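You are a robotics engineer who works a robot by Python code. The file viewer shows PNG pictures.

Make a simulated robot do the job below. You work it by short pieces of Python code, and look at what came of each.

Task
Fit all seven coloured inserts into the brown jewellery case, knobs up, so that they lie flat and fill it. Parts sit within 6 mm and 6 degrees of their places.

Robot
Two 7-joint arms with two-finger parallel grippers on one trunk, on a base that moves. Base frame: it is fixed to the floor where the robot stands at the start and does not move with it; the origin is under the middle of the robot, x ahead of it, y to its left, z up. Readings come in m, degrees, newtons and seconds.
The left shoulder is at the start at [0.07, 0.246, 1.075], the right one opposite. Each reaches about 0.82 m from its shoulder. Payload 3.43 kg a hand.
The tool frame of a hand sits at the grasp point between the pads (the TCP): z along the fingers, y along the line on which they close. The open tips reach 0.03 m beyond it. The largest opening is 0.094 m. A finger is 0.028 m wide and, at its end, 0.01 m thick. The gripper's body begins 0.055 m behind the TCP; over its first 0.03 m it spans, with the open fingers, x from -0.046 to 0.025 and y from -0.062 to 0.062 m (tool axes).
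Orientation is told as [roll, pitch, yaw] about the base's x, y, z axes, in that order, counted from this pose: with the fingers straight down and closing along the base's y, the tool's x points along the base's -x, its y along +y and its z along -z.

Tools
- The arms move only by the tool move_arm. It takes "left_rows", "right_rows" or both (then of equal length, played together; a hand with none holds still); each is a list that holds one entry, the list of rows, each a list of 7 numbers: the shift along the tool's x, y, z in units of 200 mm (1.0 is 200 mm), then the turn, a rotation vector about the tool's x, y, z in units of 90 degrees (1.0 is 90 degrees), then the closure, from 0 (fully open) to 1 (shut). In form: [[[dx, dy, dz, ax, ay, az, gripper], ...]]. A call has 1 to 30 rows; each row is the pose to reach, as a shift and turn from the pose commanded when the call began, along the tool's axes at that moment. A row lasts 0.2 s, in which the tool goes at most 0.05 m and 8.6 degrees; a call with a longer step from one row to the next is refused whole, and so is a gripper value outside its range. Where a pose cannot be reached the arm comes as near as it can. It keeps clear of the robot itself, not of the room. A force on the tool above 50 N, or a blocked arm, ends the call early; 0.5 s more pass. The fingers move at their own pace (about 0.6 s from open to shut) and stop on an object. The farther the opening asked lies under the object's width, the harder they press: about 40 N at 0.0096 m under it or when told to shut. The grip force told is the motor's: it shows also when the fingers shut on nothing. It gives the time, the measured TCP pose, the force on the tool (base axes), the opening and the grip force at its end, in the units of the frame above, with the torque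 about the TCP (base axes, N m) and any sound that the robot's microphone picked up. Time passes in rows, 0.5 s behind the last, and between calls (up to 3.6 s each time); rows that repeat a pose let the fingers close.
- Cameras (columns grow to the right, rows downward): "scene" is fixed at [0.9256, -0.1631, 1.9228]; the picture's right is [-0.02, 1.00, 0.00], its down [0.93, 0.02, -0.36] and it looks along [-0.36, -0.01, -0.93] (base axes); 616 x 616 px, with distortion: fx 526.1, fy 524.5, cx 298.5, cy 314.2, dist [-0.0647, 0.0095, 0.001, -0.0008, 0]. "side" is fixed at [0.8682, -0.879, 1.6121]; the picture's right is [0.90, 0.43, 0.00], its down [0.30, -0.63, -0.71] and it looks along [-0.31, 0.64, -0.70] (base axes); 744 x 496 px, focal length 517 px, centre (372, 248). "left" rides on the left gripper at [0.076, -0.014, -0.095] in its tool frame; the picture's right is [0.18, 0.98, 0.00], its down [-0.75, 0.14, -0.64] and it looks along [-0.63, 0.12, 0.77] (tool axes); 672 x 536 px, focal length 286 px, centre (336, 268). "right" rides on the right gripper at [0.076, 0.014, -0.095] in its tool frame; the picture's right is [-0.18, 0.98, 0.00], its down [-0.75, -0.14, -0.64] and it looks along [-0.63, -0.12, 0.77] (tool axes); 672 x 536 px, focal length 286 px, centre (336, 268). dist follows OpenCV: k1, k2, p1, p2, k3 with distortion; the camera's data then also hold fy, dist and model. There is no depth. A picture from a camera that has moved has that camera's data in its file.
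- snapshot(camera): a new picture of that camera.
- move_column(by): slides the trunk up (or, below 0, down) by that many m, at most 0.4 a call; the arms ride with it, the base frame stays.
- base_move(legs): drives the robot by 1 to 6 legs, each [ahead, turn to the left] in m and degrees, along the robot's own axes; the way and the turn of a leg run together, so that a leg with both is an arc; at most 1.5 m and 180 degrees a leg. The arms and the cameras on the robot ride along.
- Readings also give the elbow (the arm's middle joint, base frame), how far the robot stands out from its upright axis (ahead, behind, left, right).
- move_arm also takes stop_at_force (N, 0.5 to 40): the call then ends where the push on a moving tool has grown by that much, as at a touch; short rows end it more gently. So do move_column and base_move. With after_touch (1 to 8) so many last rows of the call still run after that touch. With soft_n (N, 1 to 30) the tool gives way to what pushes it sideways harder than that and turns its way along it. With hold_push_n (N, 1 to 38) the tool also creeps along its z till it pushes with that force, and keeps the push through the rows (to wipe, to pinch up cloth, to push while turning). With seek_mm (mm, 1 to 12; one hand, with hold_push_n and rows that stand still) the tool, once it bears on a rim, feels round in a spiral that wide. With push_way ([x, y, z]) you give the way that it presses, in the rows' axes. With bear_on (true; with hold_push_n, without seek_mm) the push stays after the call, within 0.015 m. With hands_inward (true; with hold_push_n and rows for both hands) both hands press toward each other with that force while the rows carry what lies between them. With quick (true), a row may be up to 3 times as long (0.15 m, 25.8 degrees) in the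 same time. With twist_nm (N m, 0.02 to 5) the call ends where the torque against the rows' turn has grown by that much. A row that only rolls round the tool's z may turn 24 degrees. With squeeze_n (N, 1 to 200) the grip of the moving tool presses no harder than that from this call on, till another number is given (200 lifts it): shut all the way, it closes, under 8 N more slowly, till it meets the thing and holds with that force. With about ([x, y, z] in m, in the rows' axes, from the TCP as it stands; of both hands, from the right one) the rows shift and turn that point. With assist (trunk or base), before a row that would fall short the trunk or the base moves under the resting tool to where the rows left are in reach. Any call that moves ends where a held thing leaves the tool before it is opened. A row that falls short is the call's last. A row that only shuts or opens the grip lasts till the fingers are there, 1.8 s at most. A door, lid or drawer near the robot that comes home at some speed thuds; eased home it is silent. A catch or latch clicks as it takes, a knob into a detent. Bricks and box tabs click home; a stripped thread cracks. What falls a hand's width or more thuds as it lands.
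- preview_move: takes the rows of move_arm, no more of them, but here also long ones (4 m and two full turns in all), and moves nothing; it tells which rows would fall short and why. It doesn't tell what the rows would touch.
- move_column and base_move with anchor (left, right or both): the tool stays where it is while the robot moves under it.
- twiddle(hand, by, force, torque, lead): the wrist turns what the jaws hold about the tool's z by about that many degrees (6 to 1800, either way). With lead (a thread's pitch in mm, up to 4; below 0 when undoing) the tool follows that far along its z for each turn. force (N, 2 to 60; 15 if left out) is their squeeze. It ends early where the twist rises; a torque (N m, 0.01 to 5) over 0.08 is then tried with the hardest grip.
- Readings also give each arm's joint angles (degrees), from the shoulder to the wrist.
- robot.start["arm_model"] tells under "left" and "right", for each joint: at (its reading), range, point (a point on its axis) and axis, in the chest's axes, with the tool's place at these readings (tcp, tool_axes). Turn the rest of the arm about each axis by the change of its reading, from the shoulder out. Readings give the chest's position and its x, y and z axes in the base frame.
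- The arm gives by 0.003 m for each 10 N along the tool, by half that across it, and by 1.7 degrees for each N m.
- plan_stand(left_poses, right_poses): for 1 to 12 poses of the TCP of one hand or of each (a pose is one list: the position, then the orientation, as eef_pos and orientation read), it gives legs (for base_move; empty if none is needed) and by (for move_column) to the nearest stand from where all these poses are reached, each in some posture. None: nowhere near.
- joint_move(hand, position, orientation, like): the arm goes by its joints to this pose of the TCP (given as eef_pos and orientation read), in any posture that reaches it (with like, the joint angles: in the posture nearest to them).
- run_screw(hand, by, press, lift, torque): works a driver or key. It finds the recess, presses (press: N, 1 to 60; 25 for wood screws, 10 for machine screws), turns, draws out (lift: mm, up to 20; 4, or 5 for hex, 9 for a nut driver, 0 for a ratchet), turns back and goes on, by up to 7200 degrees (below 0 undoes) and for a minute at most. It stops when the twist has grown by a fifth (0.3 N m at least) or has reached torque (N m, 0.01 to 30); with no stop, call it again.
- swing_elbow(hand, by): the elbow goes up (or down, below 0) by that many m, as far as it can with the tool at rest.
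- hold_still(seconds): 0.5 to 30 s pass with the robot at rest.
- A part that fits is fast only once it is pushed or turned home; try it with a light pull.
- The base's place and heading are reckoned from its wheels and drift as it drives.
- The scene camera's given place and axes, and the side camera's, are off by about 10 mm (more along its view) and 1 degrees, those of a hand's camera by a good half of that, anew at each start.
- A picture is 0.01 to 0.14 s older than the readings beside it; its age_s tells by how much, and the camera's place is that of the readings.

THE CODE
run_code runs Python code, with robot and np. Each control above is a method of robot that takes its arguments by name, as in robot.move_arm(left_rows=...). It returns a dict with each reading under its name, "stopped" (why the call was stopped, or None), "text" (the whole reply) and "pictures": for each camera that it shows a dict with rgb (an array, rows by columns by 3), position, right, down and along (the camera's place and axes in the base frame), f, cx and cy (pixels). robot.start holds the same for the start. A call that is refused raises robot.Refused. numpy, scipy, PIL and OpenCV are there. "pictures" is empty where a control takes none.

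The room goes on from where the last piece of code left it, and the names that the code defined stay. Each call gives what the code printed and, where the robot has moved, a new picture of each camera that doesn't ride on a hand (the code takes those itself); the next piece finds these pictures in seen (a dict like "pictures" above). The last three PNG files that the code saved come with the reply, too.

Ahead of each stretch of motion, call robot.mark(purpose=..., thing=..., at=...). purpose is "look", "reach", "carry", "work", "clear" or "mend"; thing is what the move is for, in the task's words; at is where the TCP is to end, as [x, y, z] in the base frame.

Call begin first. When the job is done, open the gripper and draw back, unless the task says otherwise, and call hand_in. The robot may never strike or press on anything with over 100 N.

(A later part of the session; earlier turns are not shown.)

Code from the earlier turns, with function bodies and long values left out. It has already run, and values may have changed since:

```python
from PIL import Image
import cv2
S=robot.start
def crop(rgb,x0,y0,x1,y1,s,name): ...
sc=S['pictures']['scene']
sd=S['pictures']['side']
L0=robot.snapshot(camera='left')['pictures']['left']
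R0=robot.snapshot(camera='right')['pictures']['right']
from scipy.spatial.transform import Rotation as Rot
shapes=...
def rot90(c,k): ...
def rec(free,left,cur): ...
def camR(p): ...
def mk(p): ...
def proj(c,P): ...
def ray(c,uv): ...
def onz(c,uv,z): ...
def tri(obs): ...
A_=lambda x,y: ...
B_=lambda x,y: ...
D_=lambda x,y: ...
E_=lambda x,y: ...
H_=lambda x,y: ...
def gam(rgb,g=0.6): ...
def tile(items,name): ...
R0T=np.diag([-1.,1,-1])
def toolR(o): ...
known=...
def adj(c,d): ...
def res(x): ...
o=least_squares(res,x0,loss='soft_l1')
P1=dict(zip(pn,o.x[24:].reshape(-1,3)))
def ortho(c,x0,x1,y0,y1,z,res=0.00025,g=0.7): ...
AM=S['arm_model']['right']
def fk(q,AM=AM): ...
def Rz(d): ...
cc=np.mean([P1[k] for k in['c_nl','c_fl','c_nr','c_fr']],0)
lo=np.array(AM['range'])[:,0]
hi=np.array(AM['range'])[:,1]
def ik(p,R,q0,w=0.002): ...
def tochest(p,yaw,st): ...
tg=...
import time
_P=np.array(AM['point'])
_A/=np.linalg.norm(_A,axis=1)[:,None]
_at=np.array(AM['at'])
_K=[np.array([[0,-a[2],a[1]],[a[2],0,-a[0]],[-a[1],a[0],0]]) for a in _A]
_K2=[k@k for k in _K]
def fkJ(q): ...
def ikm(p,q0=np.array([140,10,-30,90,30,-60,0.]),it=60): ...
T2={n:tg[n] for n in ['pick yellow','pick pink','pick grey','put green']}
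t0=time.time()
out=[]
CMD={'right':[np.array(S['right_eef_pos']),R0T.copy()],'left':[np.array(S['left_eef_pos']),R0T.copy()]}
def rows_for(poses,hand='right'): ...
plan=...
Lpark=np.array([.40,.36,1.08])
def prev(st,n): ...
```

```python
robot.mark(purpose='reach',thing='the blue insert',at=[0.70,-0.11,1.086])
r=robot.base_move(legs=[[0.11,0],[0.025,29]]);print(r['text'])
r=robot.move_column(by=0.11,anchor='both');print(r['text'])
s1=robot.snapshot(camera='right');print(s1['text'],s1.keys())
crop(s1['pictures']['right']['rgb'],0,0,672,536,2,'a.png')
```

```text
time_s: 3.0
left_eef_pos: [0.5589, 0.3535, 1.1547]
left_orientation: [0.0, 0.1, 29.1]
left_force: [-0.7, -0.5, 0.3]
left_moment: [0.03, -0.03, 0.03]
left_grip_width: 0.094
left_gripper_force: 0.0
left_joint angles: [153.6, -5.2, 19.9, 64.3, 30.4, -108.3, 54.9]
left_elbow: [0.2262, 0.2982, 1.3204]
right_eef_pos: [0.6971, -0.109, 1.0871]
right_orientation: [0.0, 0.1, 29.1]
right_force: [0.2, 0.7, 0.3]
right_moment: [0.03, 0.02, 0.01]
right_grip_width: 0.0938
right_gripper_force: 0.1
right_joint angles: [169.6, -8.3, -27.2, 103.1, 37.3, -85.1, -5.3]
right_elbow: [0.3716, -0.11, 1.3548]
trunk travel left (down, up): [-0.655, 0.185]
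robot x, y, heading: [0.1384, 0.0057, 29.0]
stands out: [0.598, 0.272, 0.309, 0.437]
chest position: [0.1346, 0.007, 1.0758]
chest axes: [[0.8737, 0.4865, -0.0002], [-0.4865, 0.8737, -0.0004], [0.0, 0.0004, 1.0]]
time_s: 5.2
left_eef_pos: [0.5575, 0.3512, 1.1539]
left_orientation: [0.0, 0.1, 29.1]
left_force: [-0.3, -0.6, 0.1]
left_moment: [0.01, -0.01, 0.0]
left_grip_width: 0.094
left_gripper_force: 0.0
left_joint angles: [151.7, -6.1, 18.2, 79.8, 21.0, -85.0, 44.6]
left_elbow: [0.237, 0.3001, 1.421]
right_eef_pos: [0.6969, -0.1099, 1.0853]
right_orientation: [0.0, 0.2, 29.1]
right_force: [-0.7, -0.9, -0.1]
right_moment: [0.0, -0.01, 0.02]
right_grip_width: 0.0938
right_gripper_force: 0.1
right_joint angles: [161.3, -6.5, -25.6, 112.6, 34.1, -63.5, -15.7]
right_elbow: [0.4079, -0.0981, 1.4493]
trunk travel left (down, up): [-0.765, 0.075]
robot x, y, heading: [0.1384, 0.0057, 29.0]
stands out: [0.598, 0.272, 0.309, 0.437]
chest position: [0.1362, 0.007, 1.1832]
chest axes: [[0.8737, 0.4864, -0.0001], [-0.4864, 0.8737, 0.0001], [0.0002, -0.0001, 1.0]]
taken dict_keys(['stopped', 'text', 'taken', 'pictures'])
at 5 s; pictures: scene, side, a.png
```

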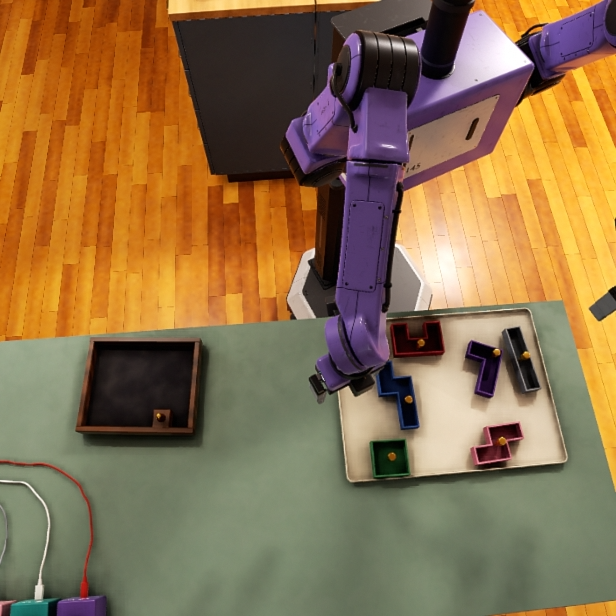

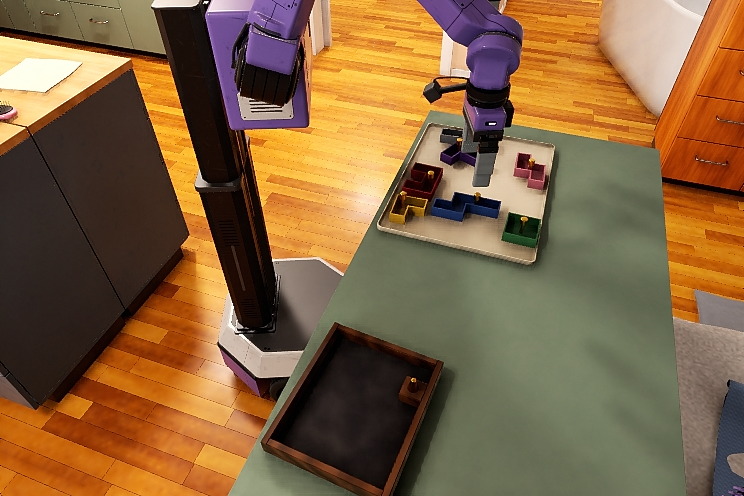

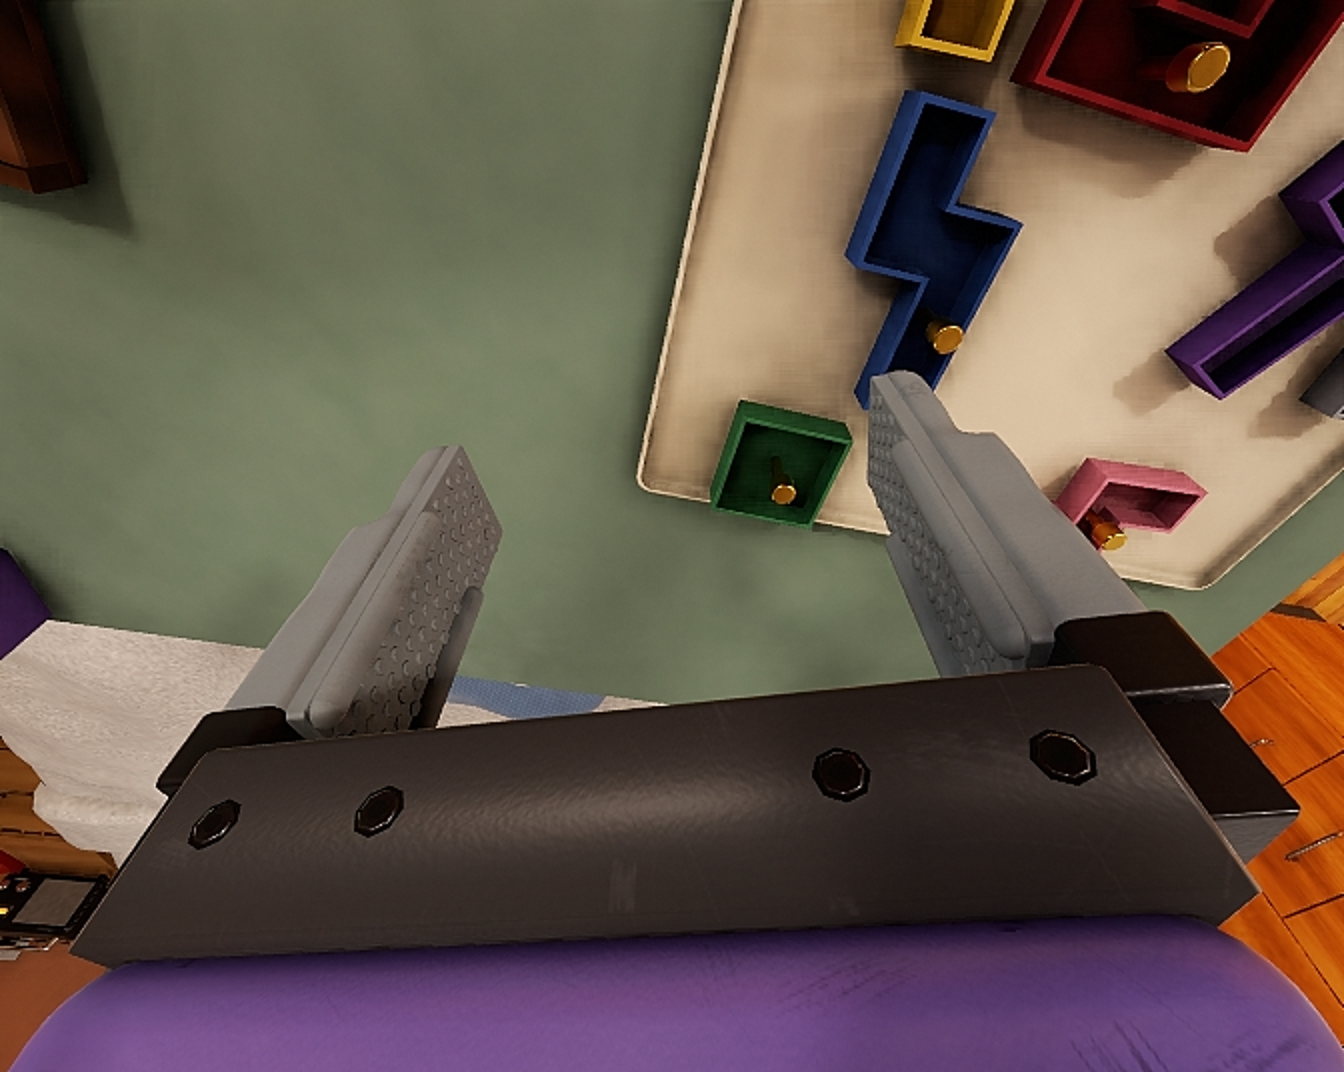

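```python
from scipy.ndimage import map_coordinates,gaussian_filter
GN=['p','g','w','h','kh','kr','kb','cg','cw','ch','cb','bh','bg']
gi={n:i for i,n in enumerate(GN)}
def G(**k):
    v=np.zeros(len(GN))
    for n,x in k.items(): v[gi[n]]=x
    return v
PAR={};PRI={}
def addpar(k,v,s): PAR[k]=np.array(v,float);PRI[k]=(np.array(v,float),np.array(s,float)*np.ones(len(v)))
addpar('geom',[.036,.0015,.003,.026,.047,.007,.030,.0015,.010,.028,.006,.022,.0015],[.001,.001,.001,.004,.004,.001,.004,.001,.001,.005,.004,.005,.001])
knob={'yellow':(.5,1.5),'red':(1.5,1.5),'blue':(2.5,1.5),'green':(1,1),'purple':(.5,1.5),'grey':(2,.5),'pink':(1,1.5)}
def outline(cells):
    E={}
    for r,c in cells:
        for a,b,nb in [((r,c),(r+1,c),(r,c-1)),((r+1,c),(r+1,c+1),(r+1,c)),((r+1,c+1),(r,c+1),(r,c+1)),((r,c+1),(r,c),(r-1,c))]:
            if nb not in cells:E[a]=b
    s=min(E);L=[s]
    while E[L[-1]]!=s:L.append(E[L[-1]])
    L=np.array(L,float);out=[]
    for i in range(len(L)):
        d0=L[i]-L[i-1];d1=L[(i+1)%len(L)]-L[i]
        if abs(d0@d1)<.5: out.append((L[i],np.array([-d0[1],d0[0]])+np.array([-d1[1],d1[0]])))
    return out
def V(v,n,ins,z): return np.array([G(p=v[0])+n[0]*ins,G(p=v[1])+n[1]*ins,z])
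MOD={}
def ring(ol,ins,z): return [(V(*ol[i],ins,z),V(*ol[(i+1)%len(ol)],ins,z)) for i in range(len(ol))]
def walls(ol,i0,i1,z0,z1): return [np.array([V(*ol[j%len(ol)],s,z) for j in(i,i+1) for s in(i0,i1) for z in(z0,z1)]) for i in range(len(ol))]
def sq(r,z0,z1,c=(0,0)): return np.array([V(c,(a,a),r,z) for a in(-1,1) for z in(z0,z1)])
OL={}
for n,s in shapes.items():
    ol=[(v-knob[n],m) for v,m in outline(s)];OL[n]=ol
    e=ring(ol,G(g=1),G(h=1))+ring(ol,G(g=1,w=1),G(h=1))+ring(ol,G(g=1),G())+[(V(*o_,G(g=1),G()),V(*o_,G(g=1),G(h=1))) for o_ in ol]
    oc=[((0,0),np.array([np.cos(a),np.sin(a)])/np.cos(np.pi/8)) for a in np.arange(8)*np.pi/4+np.pi/8]
    e+=ring(oc,G(kr=1),G(kh=1))
    bx=walls(ol,G(g=1),G(g=1,w=1),G(),G(h=1))+[sq(G(p=.5,g=-1,w=-.5),G(),G(w=1),(r+.5-knob[n][0],c+.5-knob[n][1])) for r,c in s]
    MOD[n]=dict(e=e,b=bx,big=[sq(G(kr=1.15),G(kb=1),G(kh=.98)),sq(G(kr=.7),G(),G(kb=1))])
ol=[(v-(2.5,3),m) for v,m in outline([(r,c) for r in range(5) for c in range(6)])]
ob=[(v-(2.5,3),m) for v,m in outline([(4,4)])]
e=ring(ol,G(cg=-1),G(ch=1))+ring(ol,G(cg=-1,cw=-1),G(ch=1))+ring(ol,G(cg=-1,cw=-1),G(cb=-1))+ring(ol,G(cg=-1),G())+[(V(*o_,G(cg=-1,cw=-1),G(cb=-1)),V(*o_,G(cg=-1,cw=-1),G(ch=1))) for o_ in ol]
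e+=[x for i,x in enumerate(ring(ob,G(bg=1),G(bh=1))) if i!=1]+[x for i,x in enumerate(ring(ob,G(bg=1),G())) if i!=1]+[(V(*ob[i],G(bg=1),G()),V(*ob[i],G(bg=1),G(bh=1))) for i in(0,3)]
MOD['case']=dict(e=e,b=walls(ol,G(cg=-1),G(cg=-1,cw=-1),G(cb=-1),G(ch=1))+[sq(G(p=.5,bg=-1),G(),G(bh=1),(2,1.5))],big=[sq(G(kr=1.1),G(),G(ch=1,p=.7),(2,1.5))])
for n,m in MOD.items():
    A=[];T=[];I=[]
    for j,(a,b) in enumerate(m['e']):
        d=(b-a)@PAR['geom'];Ln=np.linalg.norm(d);k=max(1,int((Ln-.003)/(.004 if n=='case' else .003)))
        for t in (.0015+(np.arange(k)+.5)/k*(Ln-.003))/Ln: A.append(a+(b-a)*t);T.append(d/Ln);I.append(j)
    m['A']=np.array(A);m['T']=np.array(T);m['I']=np.array(I)
def rv(v): return cv2.Rodrigues(np.array(v,float))[0]
def Rzr(a): c,s=np.cos(a),np.sin(a);return np.array([[c,-s,0],[s,c,0],[0,0,1]])
HE={}
for h,sg in(('left',-1),('right',1)):
    M=np.array([[-sg*.1845,.9828,0],[-.7532,-sg*.1416,-.6424],[-.6313,-sg*.1185,.7664]]).T;U,_,W=np.linalg.svd(M);HE[h]=(U@W,np.array([.076,sg*.014,-.095]))
    addpar('he_'+h,np.zeros(6),[.005]*3+[.01]*3)
for i,k in enumerate(['scene','side']):
    addpar('he_'+k,np.zeros(6),[.01]*3+[.017]*3);PAR['he_'+k]=o.x[6*i:6*i+6].copy()
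for i,k in((2,'left'),(3,'right')): PAR['he_'+k]=np.r_[R0T@o.x[6*i:6*i+3],R0T@o.x[6*i+3:6*i+6]]
addpar('ztray',[.840],.01);addpar('zcase',[.842],.01)
th0=dict(yellow=9.5,red=5.7,blue=5.6,green=5,purple=-17.6,grey=11,pink=10)
for n in shapes: addpar('T_'+n,[*P1[n][:2],np.radians(th0[n])],[.02,.02,.2])
addpar('C_case',[*cc[:2],np.radians(1.7)],[.02,.02,.2])
STATE={n:'T_'+n for n in shapes};STATE['case']='C_case'
IM=[]
def toolpose(im,P):
    d=P[im['key']];return rv(d[3:])@im['tR'],im['tp']+d[:3]
def imcam(im,P):
    c=dict(im['c']);d=P['he_'+im['cam']]
    if im['cam'] in HE:
        R,p=toolpose(im,P);c['R']=R@rv(d[3:])@HE[im['cam']][0];c['t']=p+R@(HE[im['cam']][1]+d[:3]);return c
    c['R']=rv(d[3:])@c['R'];c['t']=c['t']+d[:3];return c
def objpose(k,P,im=None):
    v=P[k]
    if k[0]=='H':
        R,p=toolpose(im,P);R=R@R0T;return R@rv([v[4],v[5],0])@Rzr(v[3]),p+R@v[:3]
    return Rzr(v[2]),np.array([v[0],v[1],P['ztray' if k[0]=='T' else 'zcase'][0]])
def addim(pic,cam,rd=None,state=None):
    im=dict(c=mk(pic),cam=cam,state=dict(state or STATE),obs={},pts=[],w=1.)
    if cam in HE:
        im.update(key='im%d'%len(IM),tR=toolR(rd[cam+'_orientation']),tp=np.array(rd[cam+'_eef_pos']),gw=rd[cam+'_grip_width']);addpar(im['key'],np.zeros(6),[.0007]*3+[.0015]*3)
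    im['f']=gaussian_filter(255*(im['c']['rgb']/255.)**.8,(.6,.6,0));IM.append(im);return im
def hit(o_,X,R,t,lo_,hi_):
    a=(o_-t)@R;d=(X-t)@R-a;d=np.where(np.abs(d)<1e-12,1e-12,d)
    t0=(lo_-a)/d;t1=(hi_-a)/d;tn=np.minimum(t0,t1).max(1);tf=np.maximum(t0,t1).min(1)
    return (tn<tf)&(tf>0)&(tn<1)
def visible(im):
    P=PAR;c=imcam(im,P);g=P['geom'];bx=[];out={}
    for n,k in im['state'].items():
        R,t=objpose(k,P,im)
        for b in MOD[n]['b']+MOD[n]['big']: q=b@g;bx.append((R,t,q.min(0)+.0001,q.max(0)-.0001))
    if im['cam'] in HE:
        R,t=toolpose(im,P);w=im['gw']/2
        for s in(-1,1):
            for th,z1 in((.012,.032),(.018,.014),(.024,-.03)):
                y=sorted([s*(w-.0015),s*(w+th)]);bx.append((R,t,np.array([-.0165,y[0],-.06]),np.array([.0165,y[1],z1])))
    bx+=im.get('occ',[])
    H,W=c['rgb'].shape[:2]
    for n,k in im['state'].items():
        R,t=objpose(k,P,im);m=MOD[n];X=(m['A']@g)@R.T+t;uv=proj(c,X);dep=(X-c['t'])@c['R'][:,2]
        ok=(dep>.03)&(uv[:,0]>5)&(uv[:,0]<W-5)&(uv[:,1]>5)&(uv[:,1]<H-5)
        if im['cam']=='right': ok&=uv[:,1]<378-.095*uv[:,0]
        if im['cam']=='left': ok&=uv[:,1]<280+.122*uv[:,0]
        if not ok.any(): continue
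        for b in bx: ok&=~hit(c['t'],X,*b)
        tv=proj(c,X+.001*m['T']@R.T)-uv;ln=np.linalg.norm(tv,axis=1);ok&=ln>.25*c['fx']*.001/np.maximum(dep,.01);tv/=ln[:,None]
        if ok.any(): out[n]=(np.where(ok)[0],uv[ok],np.c_[-tv[ok,1],tv[ok,0]])
    return out
def prof(im,uv,nn,s):
    tv=np.c_[nn[:,1],-nn[:,0]];acc=0
    for a in(-1,0,1):
        q=uv[:,None]+s[None,:,None]*nn[:,None]+a*tv[:,None]-.5
        acc=acc+cv2.remap(im['f'].astype(np.float32),q[...,0].astype(np.float32),q[...,1].astype(np.float32),cv2.INTER_CUBIC,borderMode=cv2.BORDER_REPLICATE)/3
    gr=np.zeros(acc.shape[:2]);gr[:,2:-2]=np.linalg.norm(acc[:,4:]-acc[:,:-4],axis=2);return gr
def match(im,rng=1.5,coarse=0):
    im['obs']={}
    for n,(idx,uv,nn) in visible(im).items():
        if len(idx)<6: continue
        R_=rng+1.5*coarse+1;s=np.arange(-R_,R_+.01,.25);gr=prof(im,uv,nn,s);off=np.zeros(len(idx))
        if coarse:
            if len(idx)<25: continue
            sh=np.array([(a,b) for a in np.arange(-coarse,coarse+.1,.5) for b in np.arange(-coarse,coarse+.1,.5)])
            ii=np.rint((sh@nn.T+R_)/.25).astype(int);scv=np.sqrt(gr)[np.arange(len(idx))[None],ii].mean(1);off=nn@sh[scv.argmax()]
        pk=np.zeros_like(gr,bool);pk[:,1:-1]=(gr[:,1:-1]>gr[:,:-2])&(gr[:,1:-1]>=gr[:,2:])&(gr[:,1:-1]>4.5)
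        ds=np.abs(s[None]-off[:,None]);scv=np.where(pk&(ds<=rng),np.sqrt(gr)*np.exp(-(ds/rng)**2),0);j=scv.argmax(1);k=np.where(scv.max(1)>0)[0];j=j[k]
        a,b,c_=gr[k,j-1],gr[k,j],gr[k,j+1];d=s[j]+.25*.5*(a-c_)/(a-2*b+c_)
        if len(k): im['obs'][n]=(idx[k],uv[k]+d[:,None]*nn[k],nn[k],np.clip(b/20,.3,1))
def imres(im,P,raw=False):
    c=imcam(im,P);r=[]
    for n,(idx,uv,nn,w) in im['obs'].items():
        R,t=objpose(im['state'][n],P,im);e=((proj(c,(MOD[n]['A'][idx]@P['geom'])@R.T+t)-uv)*nn).sum(1);r.append(e if raw else e*w*im['w']/.5)
    if raw: return dict(zip(im['obs'],r))
    for f,uv,s in im['pts']: r.append((proj(c,f(P))[0]-uv)/s)
    return np.concatenate(r) if r else np.zeros(0)
EXTRA=[]
def solve(ims=None,free=None,it=3):
    global COV
    ims=IM if ims is None else ims;keys=[k for k in PAR if free is None or k in free];ix={};N=0
    for k in keys: ix[k]=np.arange(N,N+len(PAR[k]));N+=len(PAR[k])
    for _ in range(it):
        Hh=np.zeros((N,N));b=np.zeros(N)
        for k in keys: Hh[ix[k],ix[k]]+=PRI[k][1]**-2;b[ix[k]]+=(PAR[k]-PRI[k][0])*PRI[k][1]**-2
        terms=[((lambda P,im=im:imres(im,P)),['geom','ztray','zcase','he_'+im['cam'],im.get('key')]+im.get('dep',[])+[im['state'][n] for n in im['obs']]) for im in ims]+EXTRA
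        for f,ks in terms:
            ks=[k for k in dict.fromkeys(ks) if k in ix]
            if not ks: continue
            r=f(PAR);J=[]
            if not len(r): continue
            for k in ks:
                for j in range(len(PAR[k])):
                    P=dict(PAR);P[k]=PAR[k].copy();P[k][j]+=1e-6;J.append((f(P)-r)/1e-6)
            J=np.array(J);w=1/(1+r**2);ii=np.concatenate([ix[k] for k in ks]);Hh[np.ix_(ii,ii)]+=(J*w)@J.T;b[ii]+=(J*w)@r
        d=-np.linalg.solve(Hh,b)
        for k in keys: PAR[k]=PAR[k]+d[ix[k]]
    sd_=np.sqrt(np.diag(np.linalg.inv(Hh)));COV={k:sd_[ix[k]] for k in keys}
def show(im,name,box=None,s=2,g=.7):
    H,W=im['c']['rgb'].shape[:2];x0,y0,x1,y1=box or (0,0,W,400 if im['cam'] in HE else H)
    I=cv2.resize(gam(im['c']['rgb'],g)[y0:y1,x0:x1],None,fx=s,fy=s,interpolation=cv2.INTER_CUBIC)
    for n,(idx,uv,nn) in visible(im).items():
        for u in uv: cv2.circle(I,tuple(int(v) for v in np.rint(((u-(x0,y0))*s-.5)*16)),18,(0,255,255),-1,cv2.LINE_AA,4)
    Image.fromarray(I).save(name)
def report(ims):
    for im in ims: print(im['cam'],im.get('key'),(PAR[im['key']]*1000).round(1) if 'key' in im else '',{n:(len(e),round(float(np.median(np.abs(e))),2)) for n,e in imres(im,PAR,True).items()})
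def summary():
    print(dict(zip(GN,(PAR['geom']*1000).round(2).tolist())),PAR['ztray'].round(4),PAR['zcase'].round(4));print('he',(PAR['he_right']*1000).round(1),(COV.get('he_right',np.zeros(1))*1000).round(1))
    for n,k in STATE.items():
        v=PAR[k];print(k,(v[:3]*1000).round(2).tolist()+np.degrees(v[3:]).round(2).tolist() if k[0]=='H' else (v[:2]*1000).round(1).tolist()+[round(float(np.degrees(v[2])),2)])
iS=addim(sc,'scene');iD=addim(sd,'side');iL=addim(L0,'left',S);iR=addim(R0,'right',S);iS['w']=iD['w']=.5;iL['w']=.6
for k,Q,uv in known:
    im={'scene':iS,'side':iD,'left':iL,'right':iR}[k];own=iL if Q[1]>-.1 else iR;loc=R0T@(Q-own['tp'])
    im['pts'].append(((lambda P,own=own,loc=loc:toolpose(own,P)[0]@loc+toolpose(own,P)[1]),np.array(uv),.7 if k[0]=='s' else 1.5));im['dep']=[iL['key'],iR['key']]
last=r
i1=addim(s1['pictures']['right'],'right',last);i2=addim(robot.snapshot(camera='left')['pictures']['left'],'left',last);i2['w']=.6
for co,rg in((2,1.5),(0,1.5),(0,1.2),(0,1.2)):
    for im in IM[:4]: match(im,rg,co)
    solve(IM[:4])
for co,rg in((7,2),(2,1.5),(0,1.5),(0,1.2),(0,1.2)):
    for j,im in enumerate(IM): match(im,rg if j>3 else 1.2,co if j>3 else 0)
    solve()
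report(IM);summary()
show(i1,'a.png',(300,0,672,310),4);show(iL,'b.png',(150,40,520,300),4);show(iD,'c.png',(250,310,460,496),5)
```

```text
scene None  {'yellow': (215, 0.27), 'red': (306, 0.23), 'blue': (299, 0.24), 'green': (175, 0.2), 'purple': (264, 0.27), 'grey': (245, 0.2), 'pink': (252, 0.27), 'case': (639, 0.14)}
side None  {'yellow': (222, 0.24), 'red': (312, 0.26), 'blue': (329, 0.29), 'green': (185, 0.27), 'purple': (275, 0.31), 'grey': (251, 0.31), 'pink': (242, 0.22), 'case': (617, 0.17)}
left im2 [ 0.1  0.3 -0.5 -0.2 -0.2  1. ] {'yellow': (224, 0.17), 'red': (288, 0.15), 'blue': (272, 0.22), 'green': (140, 0.2), 'purple': (263, 0.23), 'grey': (242, 0.13), 'pink': (263, 0.3)}
right im3 [ 0.3  0.6 -0.1  0.1  0.9  0.5] {'yellow': (157, 0.06), 'blue': (208, 0.09), 'green': (7, 0.18), 'case': (363, 0.4)}
right im4 [-0.5 -0.9 -0.2 -0.  -0.7 -0.4] {'yellow': (55, 0.08), 'red': (181, 0.09), 'blue': (255, 0.07), 'green': (229, 0.17), 'purple': (168, 0.17), 'grey': (15, 0.08), 'pink': (107, 0.07), 'case': (25, 0.67)}
left im5 [ 0.1  0.2  0.7  0.3  0.4 -0.5] {'blue': (50, 0.17), 'purple': (215, 0.14), 'grey': (271, 0.16), 'pink': (276, 0.16)}
{'p': 35.95, 'g': 0.6, 'w': 3.11, 'h': 23.64, 'kh': 42.69, 'kr': 7.27, 'kb': 30.0, 'cg': 1.68, 'cw': 9.25, 'ch': 24.37, 'cb': 12.45, 'bh': 23.56, 'bg': 1.33} [0.8429] [0.8471]
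he [-3.1  2.   7.1  9.5 10.2 -3.7] [0.4 0.4 0.6 1.2 1.2 1.8]
T_yellow [533.1, -38.4, 9.74]
T_red [560.1, 60.7, 5.47]
T_blue [682.2, 30.6, 6.89]
T_green [795.9, -6.1, 5.49]
T_purple [575.3, 220.0, -17.16]
T_grey [579.7, 282.3, 11.98]
T_pink [760.0, 212.8, 9.72]
C_case [666.0, -523.3, 1.78]
at 5 s; pictures: a.png, b.png, c.png
```

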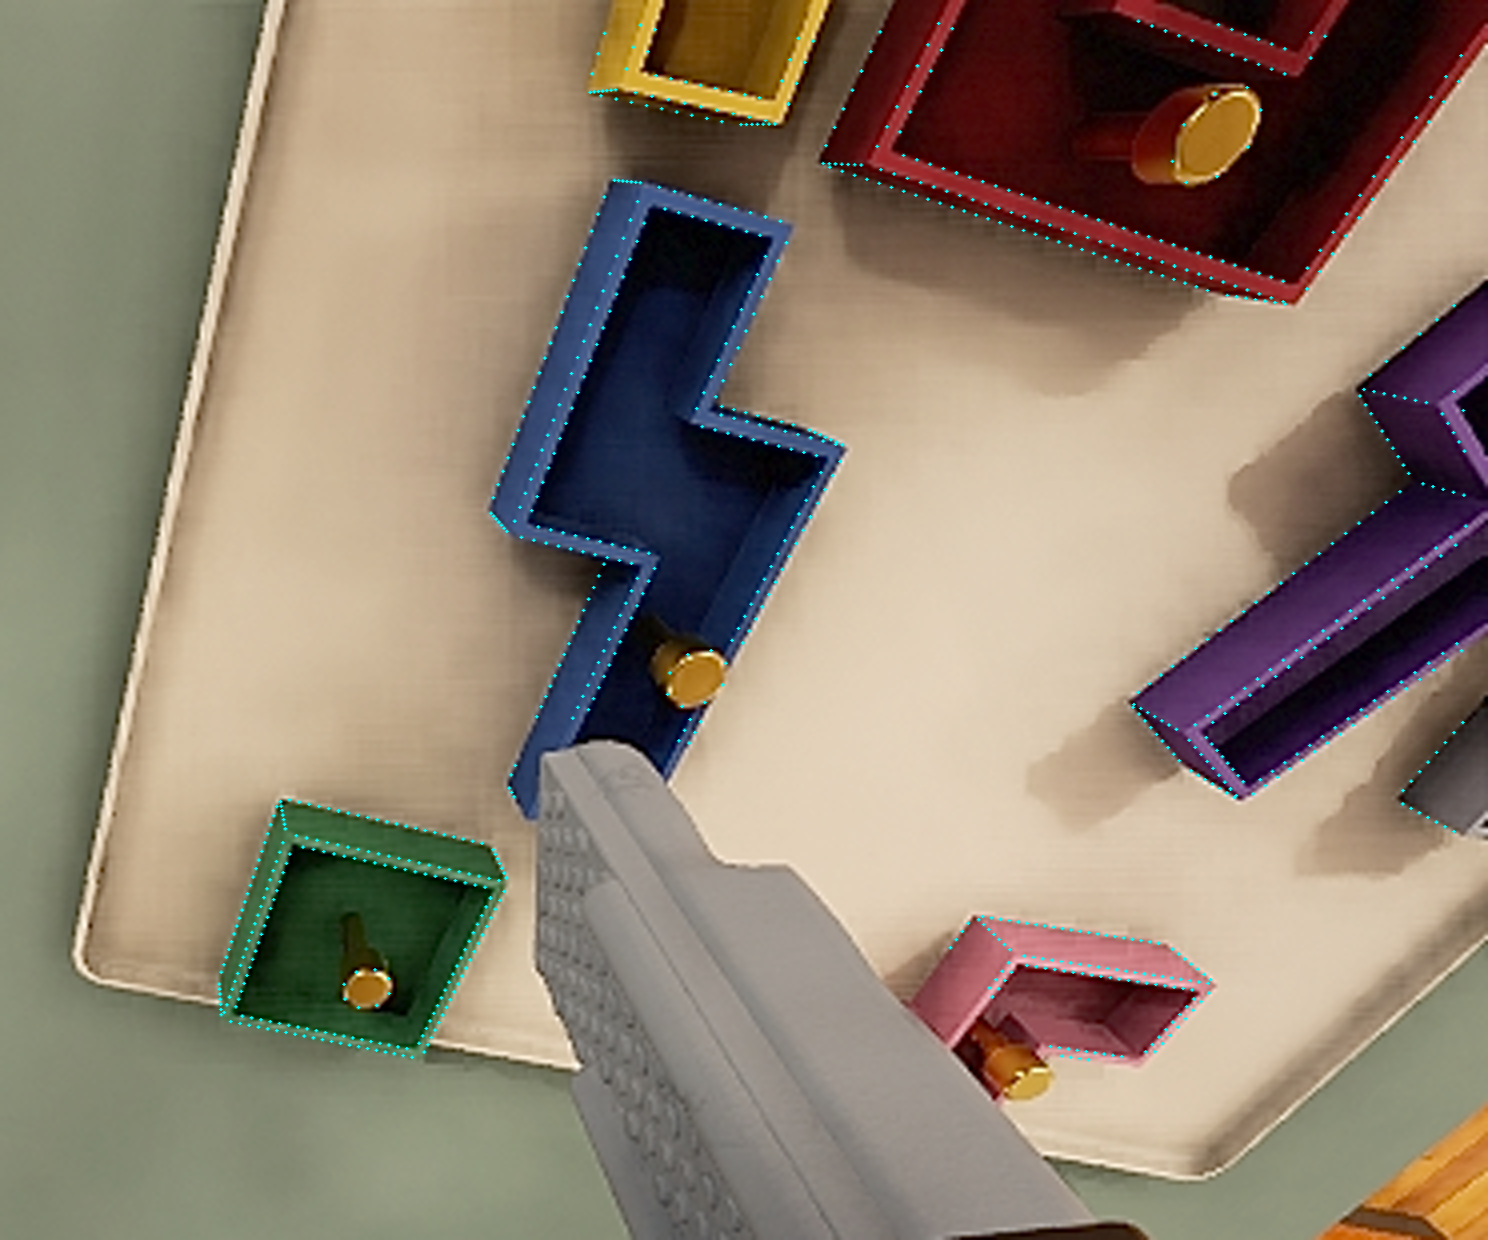

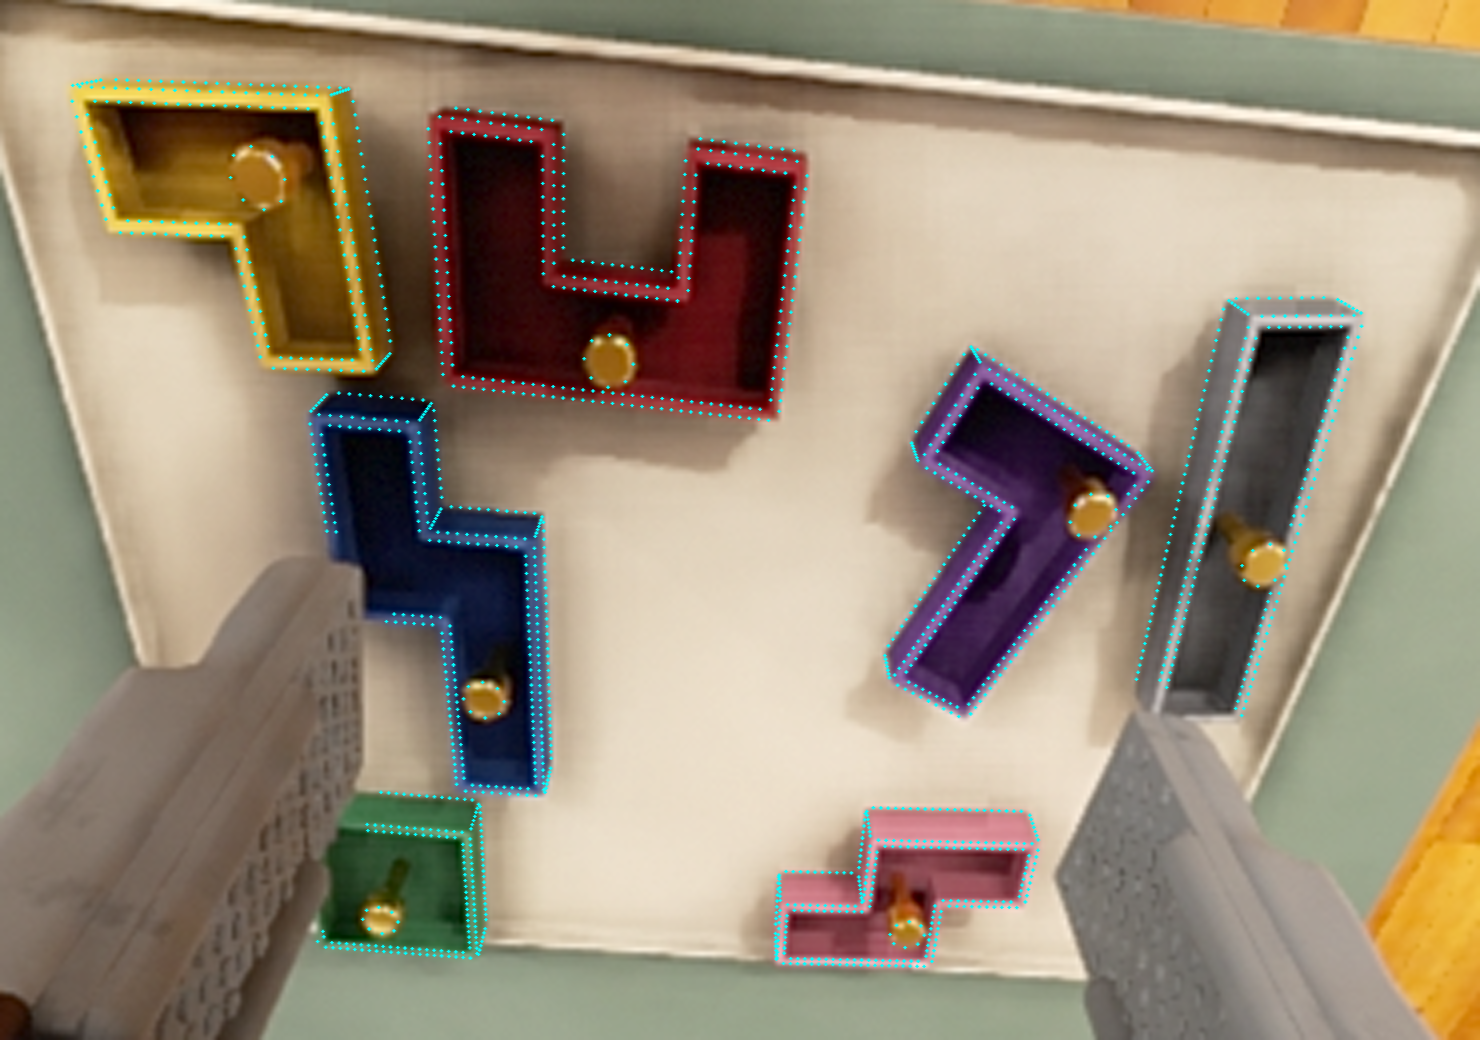

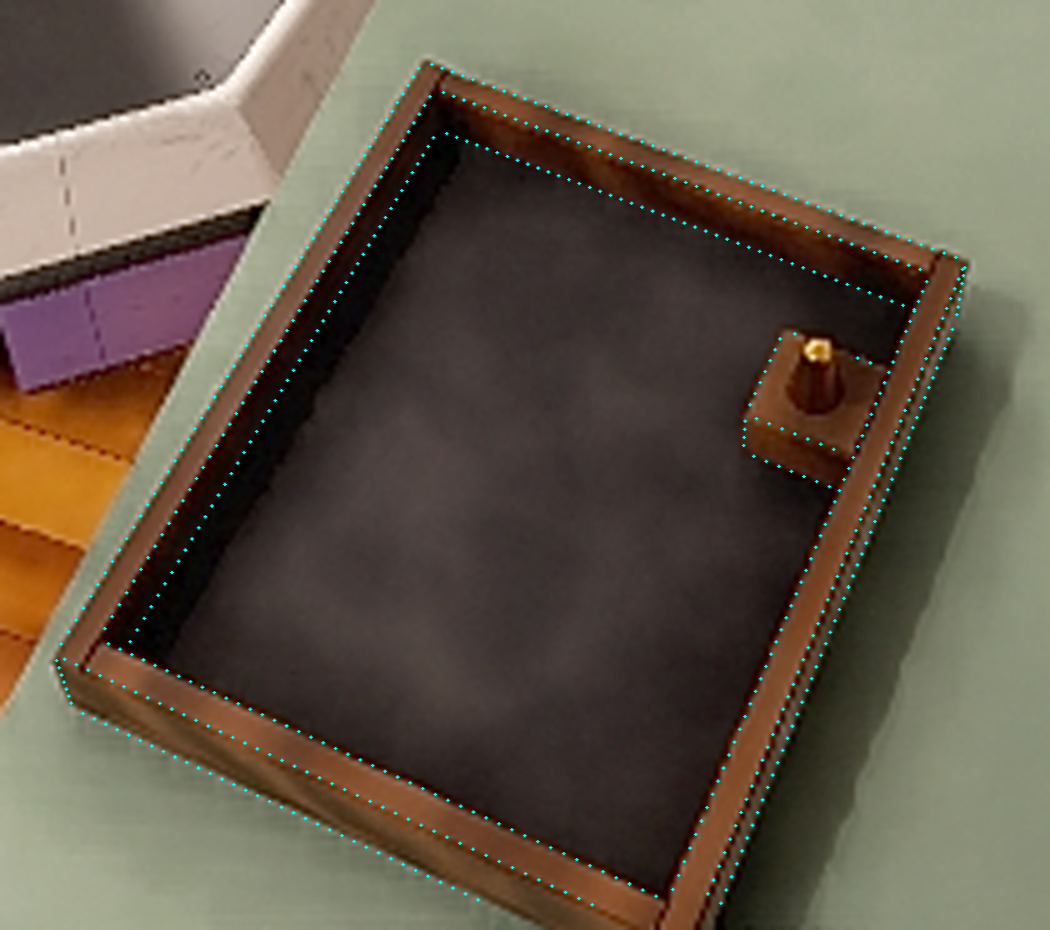

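```python
def TR(y): return Rz(y)@R0T
for h in('left','right'): CMD[h]=[np.array(last[h+'_eef_pos']),toolR([0,.1,29.1])]
GR={'right':0.}
def path(wps,R1,g1=None,v=.045,w=8.,blend=.03,gs=(.1,.7),rs=(0,1),ramp=2,nmin=2):
    p0,R0=CMD['right'];g0=GR['right'];g1=g0 if g1 is None else g1
    W=[p0]+[np.array(x,float) for x in wps];Q=[W[0]]
    for i in range(1,len(W)-1):
        a=W[i-1]-W[i];b=W[i+1]-W[i];la,lb=np.linalg.norm(a),np.linalg.norm(b)
        A=W[i]+a/la*min(blend,la/2);B=W[i]+b/lb*min(blend,lb/2)
        Q+=[(1-t)**2*A+2*t*(1-t)*W[i]+t*t*B for t in np.linspace(0,1,12)]
    Q=np.array(Q+[W[-1]]);s=np.r_[0,np.cumsum(np.linalg.norm(np.diff(Q,axis=0),axis=1)+1e-9)];Ln=s[-1]
    dr=Rot.from_matrix(R0.T@R1).as_rotvec();u=np.linspace(0,1,801);fr=np.clip((u-rs[0])/(rs[1]-rs[0]),0,1)
    cost=np.r_[0,np.cumsum(np.maximum(np.diff(u)*Ln/v,np.diff(fr)*np.degrees(np.linalg.norm(dr))/w))]
    n=nmin
    while True:
        k=np.arange(n);sp=np.minimum(1,np.minimum(k+1,n-k)/(ramp+1))
        if sp.sum()>=cost[-1]: break
        n+=1
    uu=np.interp(np.cumsum(sp)/sp.sum()*cost[-1],cost,u)
    return [(np.array([np.interp(x*Ln,s,Q[:,i]) for i in range(3)]),R0@rv(dr*np.interp(x,u,fr)),g0+(g1-g0)*float(np.clip((x-gs[0])/(gs[1]-gs[0]),0,1))) for x in uu]
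LOG=[]
def go(ps,left=None,**kw):
    global last
    a=dict(right_rows=[rows_for(ps)])
    if left: a['left_rows']=[rows_for(left,'left')]
    t=robot.preview_move(**a)['text']
    if 'every row is in reach' not in t: raise RuntimeError(t)
    last=robot.move_arm(**a,**kw)
    CMD['right']=[ps[-1][0].copy(),ps[-1][1].copy()];GR['right']=ps[-1][2]
    if left: CMD['left']=[left[-1][0].copy(),left[-1][1].copy()]
    e=np.array(last['right_eef_pos'])-CMD['right'][0];er=np.degrees(Rot.from_matrix(toolR(last['right_orientation'])@CMD['right'][1].T).as_rotvec())
    LOG.append((CMD['right'][0].copy(),e,er))
    print('t',last['time_s'],len(ps),'rows',last['right_eef_pos'],last['right_orientation'],'err',(e*1000).round(1),er.round(2),'F',last['right_force'],'w',last['right_grip_width'],last['right_gripper_force'],'q',last['right_joint angles'],'STOP '+last['text'] if last['stopped'] else '',[l for l in last['text'].split('\n') if 'sound' in l or 'heard' in l] or '')
    if last['stopped']:
        CMD['right']=[np.array(last['right_eef_pos']),toolR(last['right_orientation'])]
    return last
def look(fit=True,co=4):
    im=addim(robot.snapshot(camera='right')['pictures']['right'],'right',last);im['cmd']=[x.copy() for x in CMD['right']]
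    if fit:
        fr=[im['key']]+[k for k in im['state'].values() if k[0]=='H']
        for c_,rg in((co,2),(2,1.5),(0,1.5),(0,1.2)): match(im,rg,c_);solve([im],fr)
        solve(it=2);match(im,1.2);solve(it=2);report([im])
        R,p=toolpose(im,PAR);print('seen-cmd',((p-im['cmd'][0])*1000).round(2),np.degrees(Rot.from_matrix(R@im['cmd'][1].T).as_rotvec()).round(2))
    return im
GOPEN=1-.034/.094
def pickpos(n): return np.r_[PAR['T_'+n][:2],PAR['ztray'][0]+PAR['geom'][gi['h']]+.0335]
pk=pickpos('blue')
robot.mark(purpose='reach',thing='the blue insert',at=[float(v) for v in pk])
ps=path([pk+[0,0,.07],pk+[0,0,.035]],TR(6.9),GOPEN,v=.035,nmin=10)
Lp=np.array([.33,.51,1.154]);n=len(ps);f=lambda x:x*x*(3-2*x)
go(ps,[(CMD['left'][0]+(Lp-CMD['left'][0])*f((i+1)/n),CMD['left'][1],0.) for i in range(n)])
im=look();summary();show(im,'a.png')
```

```text
t 7.8 10 rows [0.684, 0.0294, 0.9354] [0.1, -0.3, 7.1] err [ 1.8 -1.2  0.3] [ 0.14 -0.29  0.2 ] F [-0.4, 0.2, -0.3] w 0.0338 0.0 q [139.3, -10.6, -6.6, 106.1, 32.3, -41.0, 16.5]  
right im6 [-0.9  0.6  0.1 -0.8  0.9 -0.4] {'blue': (248, 0.09), 'green': (117, 0.18), 'purple': (50, 0.26), 'pink': (232, 0.1)}
seen-cmd [ 0.99 -0.6   0.43] [ 0.09 -0.23  0.18]
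{'p': 35.95, 'g': 0.6, 'w': 3.08, 'h': 23.66, 'kh': 42.64, 'kr': 7.28, 'kb': 30.0, 'cg': 1.68, 'cw': 9.25, 'ch': 24.41, 'cb': 12.43, 'bh': 23.45, 'bg': 1.3} [0.843] [0.8473]
he [-2.9  2.3  6.9 10.1 10.8 -2.3] [0.4 0.4 0.5 1.  1.  1.6]
T_yellow [533.3, -38.6, 9.67]
T_red [560.4, 60.4, 5.4]
T_blue [682.4, 30.2, 6.81]
T_green [796.1, -6.6, 5.48]
T_purple [575.8, 219.6, -17.26]
T_grey [580.3, 282.0, 11.91]
T_pink [760.5, 212.3, 9.67]
C_case [665.6, -523.7, 1.72]
at 8 s; pictures: scene, side, a.png
```

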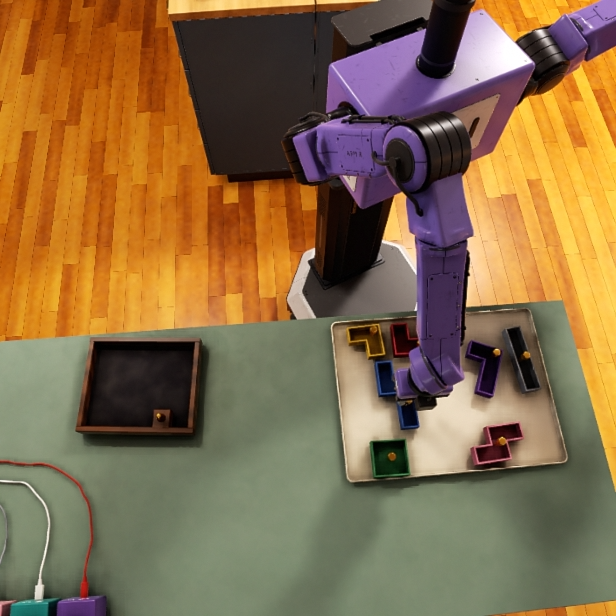

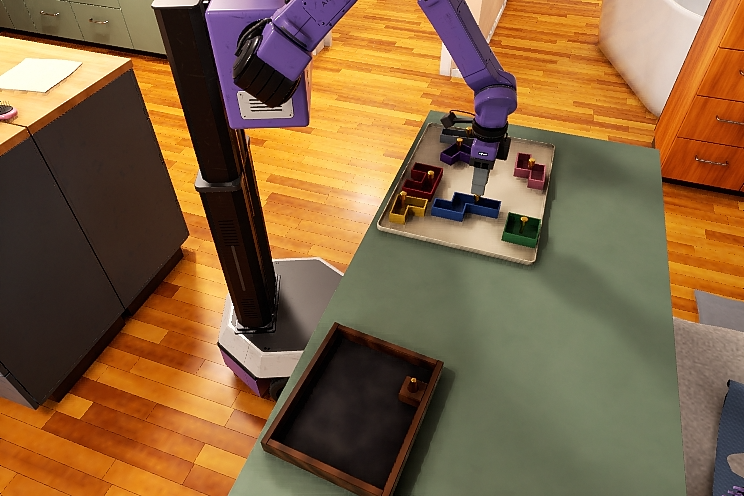

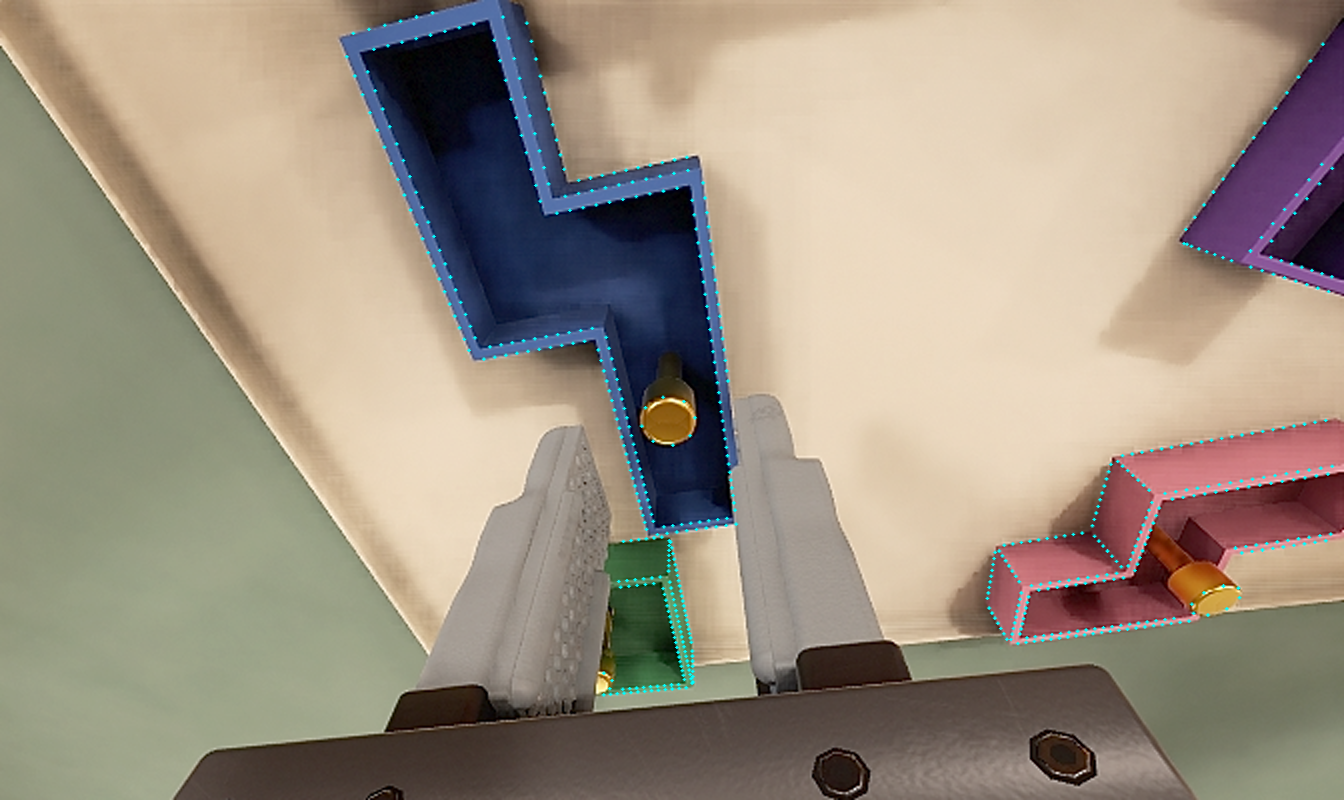

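```python
def showf(im,name,box=(240,160,430,300),s=7):
    x0,y0,x1,y1=box;I=cv2.resize(gam(im['c']['rgb'],.8)[y0:y1,x0:x1],None,fx=s,fy=s,interpolation=cv2.INTER_CUBIC);R,p=toolpose(im,PAR);c=imcam(im,PAR)
    for sg in(-1,1):
        for q in([.014,im['gw']/2,.03],[-.014,im['gw']/2,.03],[.014,im['gw']/2+.01,.03],[.014,im['gw']/2,0]):
            u=proj(c,p+R@(np.array(q)*[1,sg,1]))[0];cv2.circle(I,tuple(int(v) for v in (u-(x0,y0))*s),3,(255,0,0),-1)
    Image.fromarray(I).save(name)
showf(im,'a.png');tile([(im['c']['rgb'],560,250,640,320,10,.7)],'b.png')
```

```text
at 8 s; pictures: a.png, b.png
```

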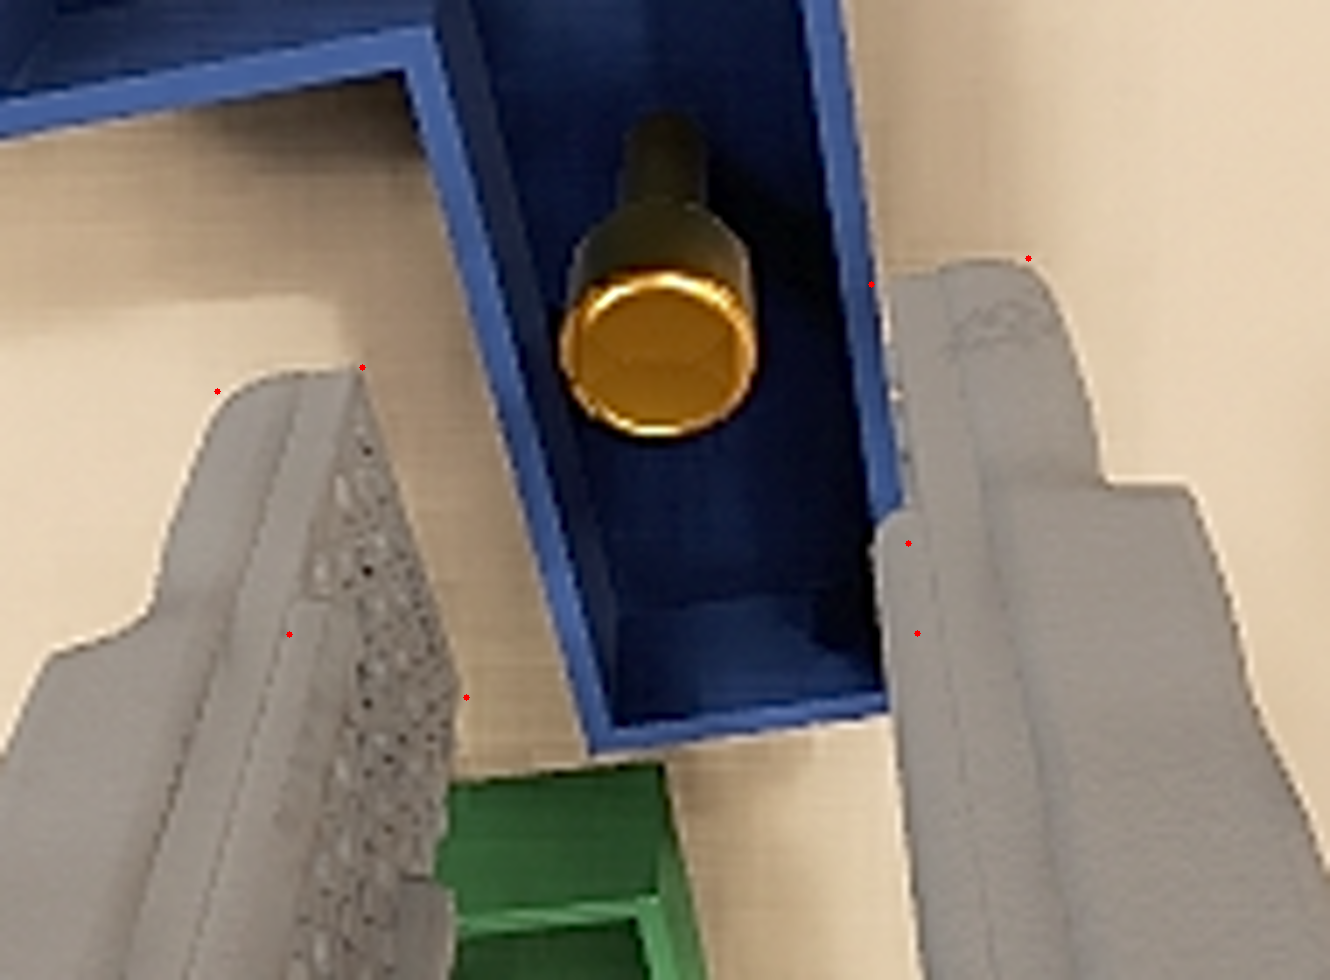

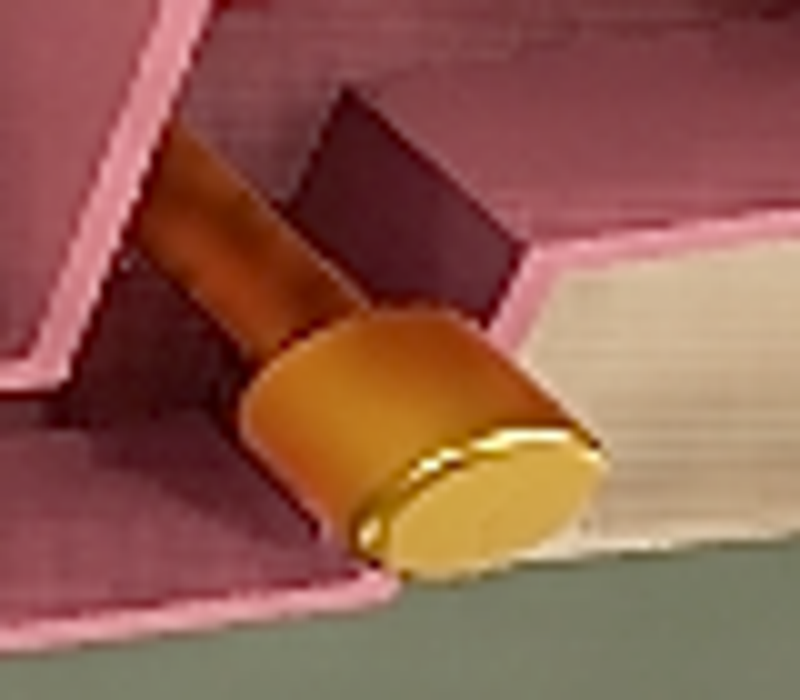

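```python
for n in shapes:
    m=MOD[n];k=m['I']<len(m['e'])-8
    for f_ in 'ATI': m[f_]=m[f_][k]
for x in IM: match(x,1.2)
solve()
def offs(im):
    R,p=toolpose(im,PAR);return p-im['cmd'][0],R@im['cmd'][1].T
def grip(n,im,yaw):
    dp,dR=offs(im);pk=pickpos(n)
    robot.mark(purpose='reach',thing='the %s insert'%n,at=[float(v) for v in pk])
    ps=path([pk-dp],dR.T@TR(yaw),1-.026/.094,v=.016,gs=(.2,1));p,R,g=ps[-1]
    go(ps+[(p,R,1-.020/.094),(p,R,1-.014/.094),(p,R,1.)])
grip('blue',im,6.8)
im=look();show(im,'a.png');showf(im,'b.png')
```

```text
t 10.2 8 rows [0.6821, 0.0299, 0.9] [0.1, 0.3, 6.7] err [ 0.8 -0.9  0.1] [0.15 0.07 0.08] F [0.1, -0.8, 0.5] w 0.0135 40.0 q [133.8, -9.8, -6.4, 104.3, 31.8, -37.1, 15.3]  
right im7 [ 0.4  0.1  0.7 -0.6 -0.2  0.6] {'blue': (167, 0.09), 'green': (13, 0.44), 'purple': (10, 0.25), 'pink': (96, 0.15)}
seen-cmd [ 1.23 -0.81  0.83] [0.12 0.06 0.12]
at 10 s; pictures: scene, side, a.png, b.png
```

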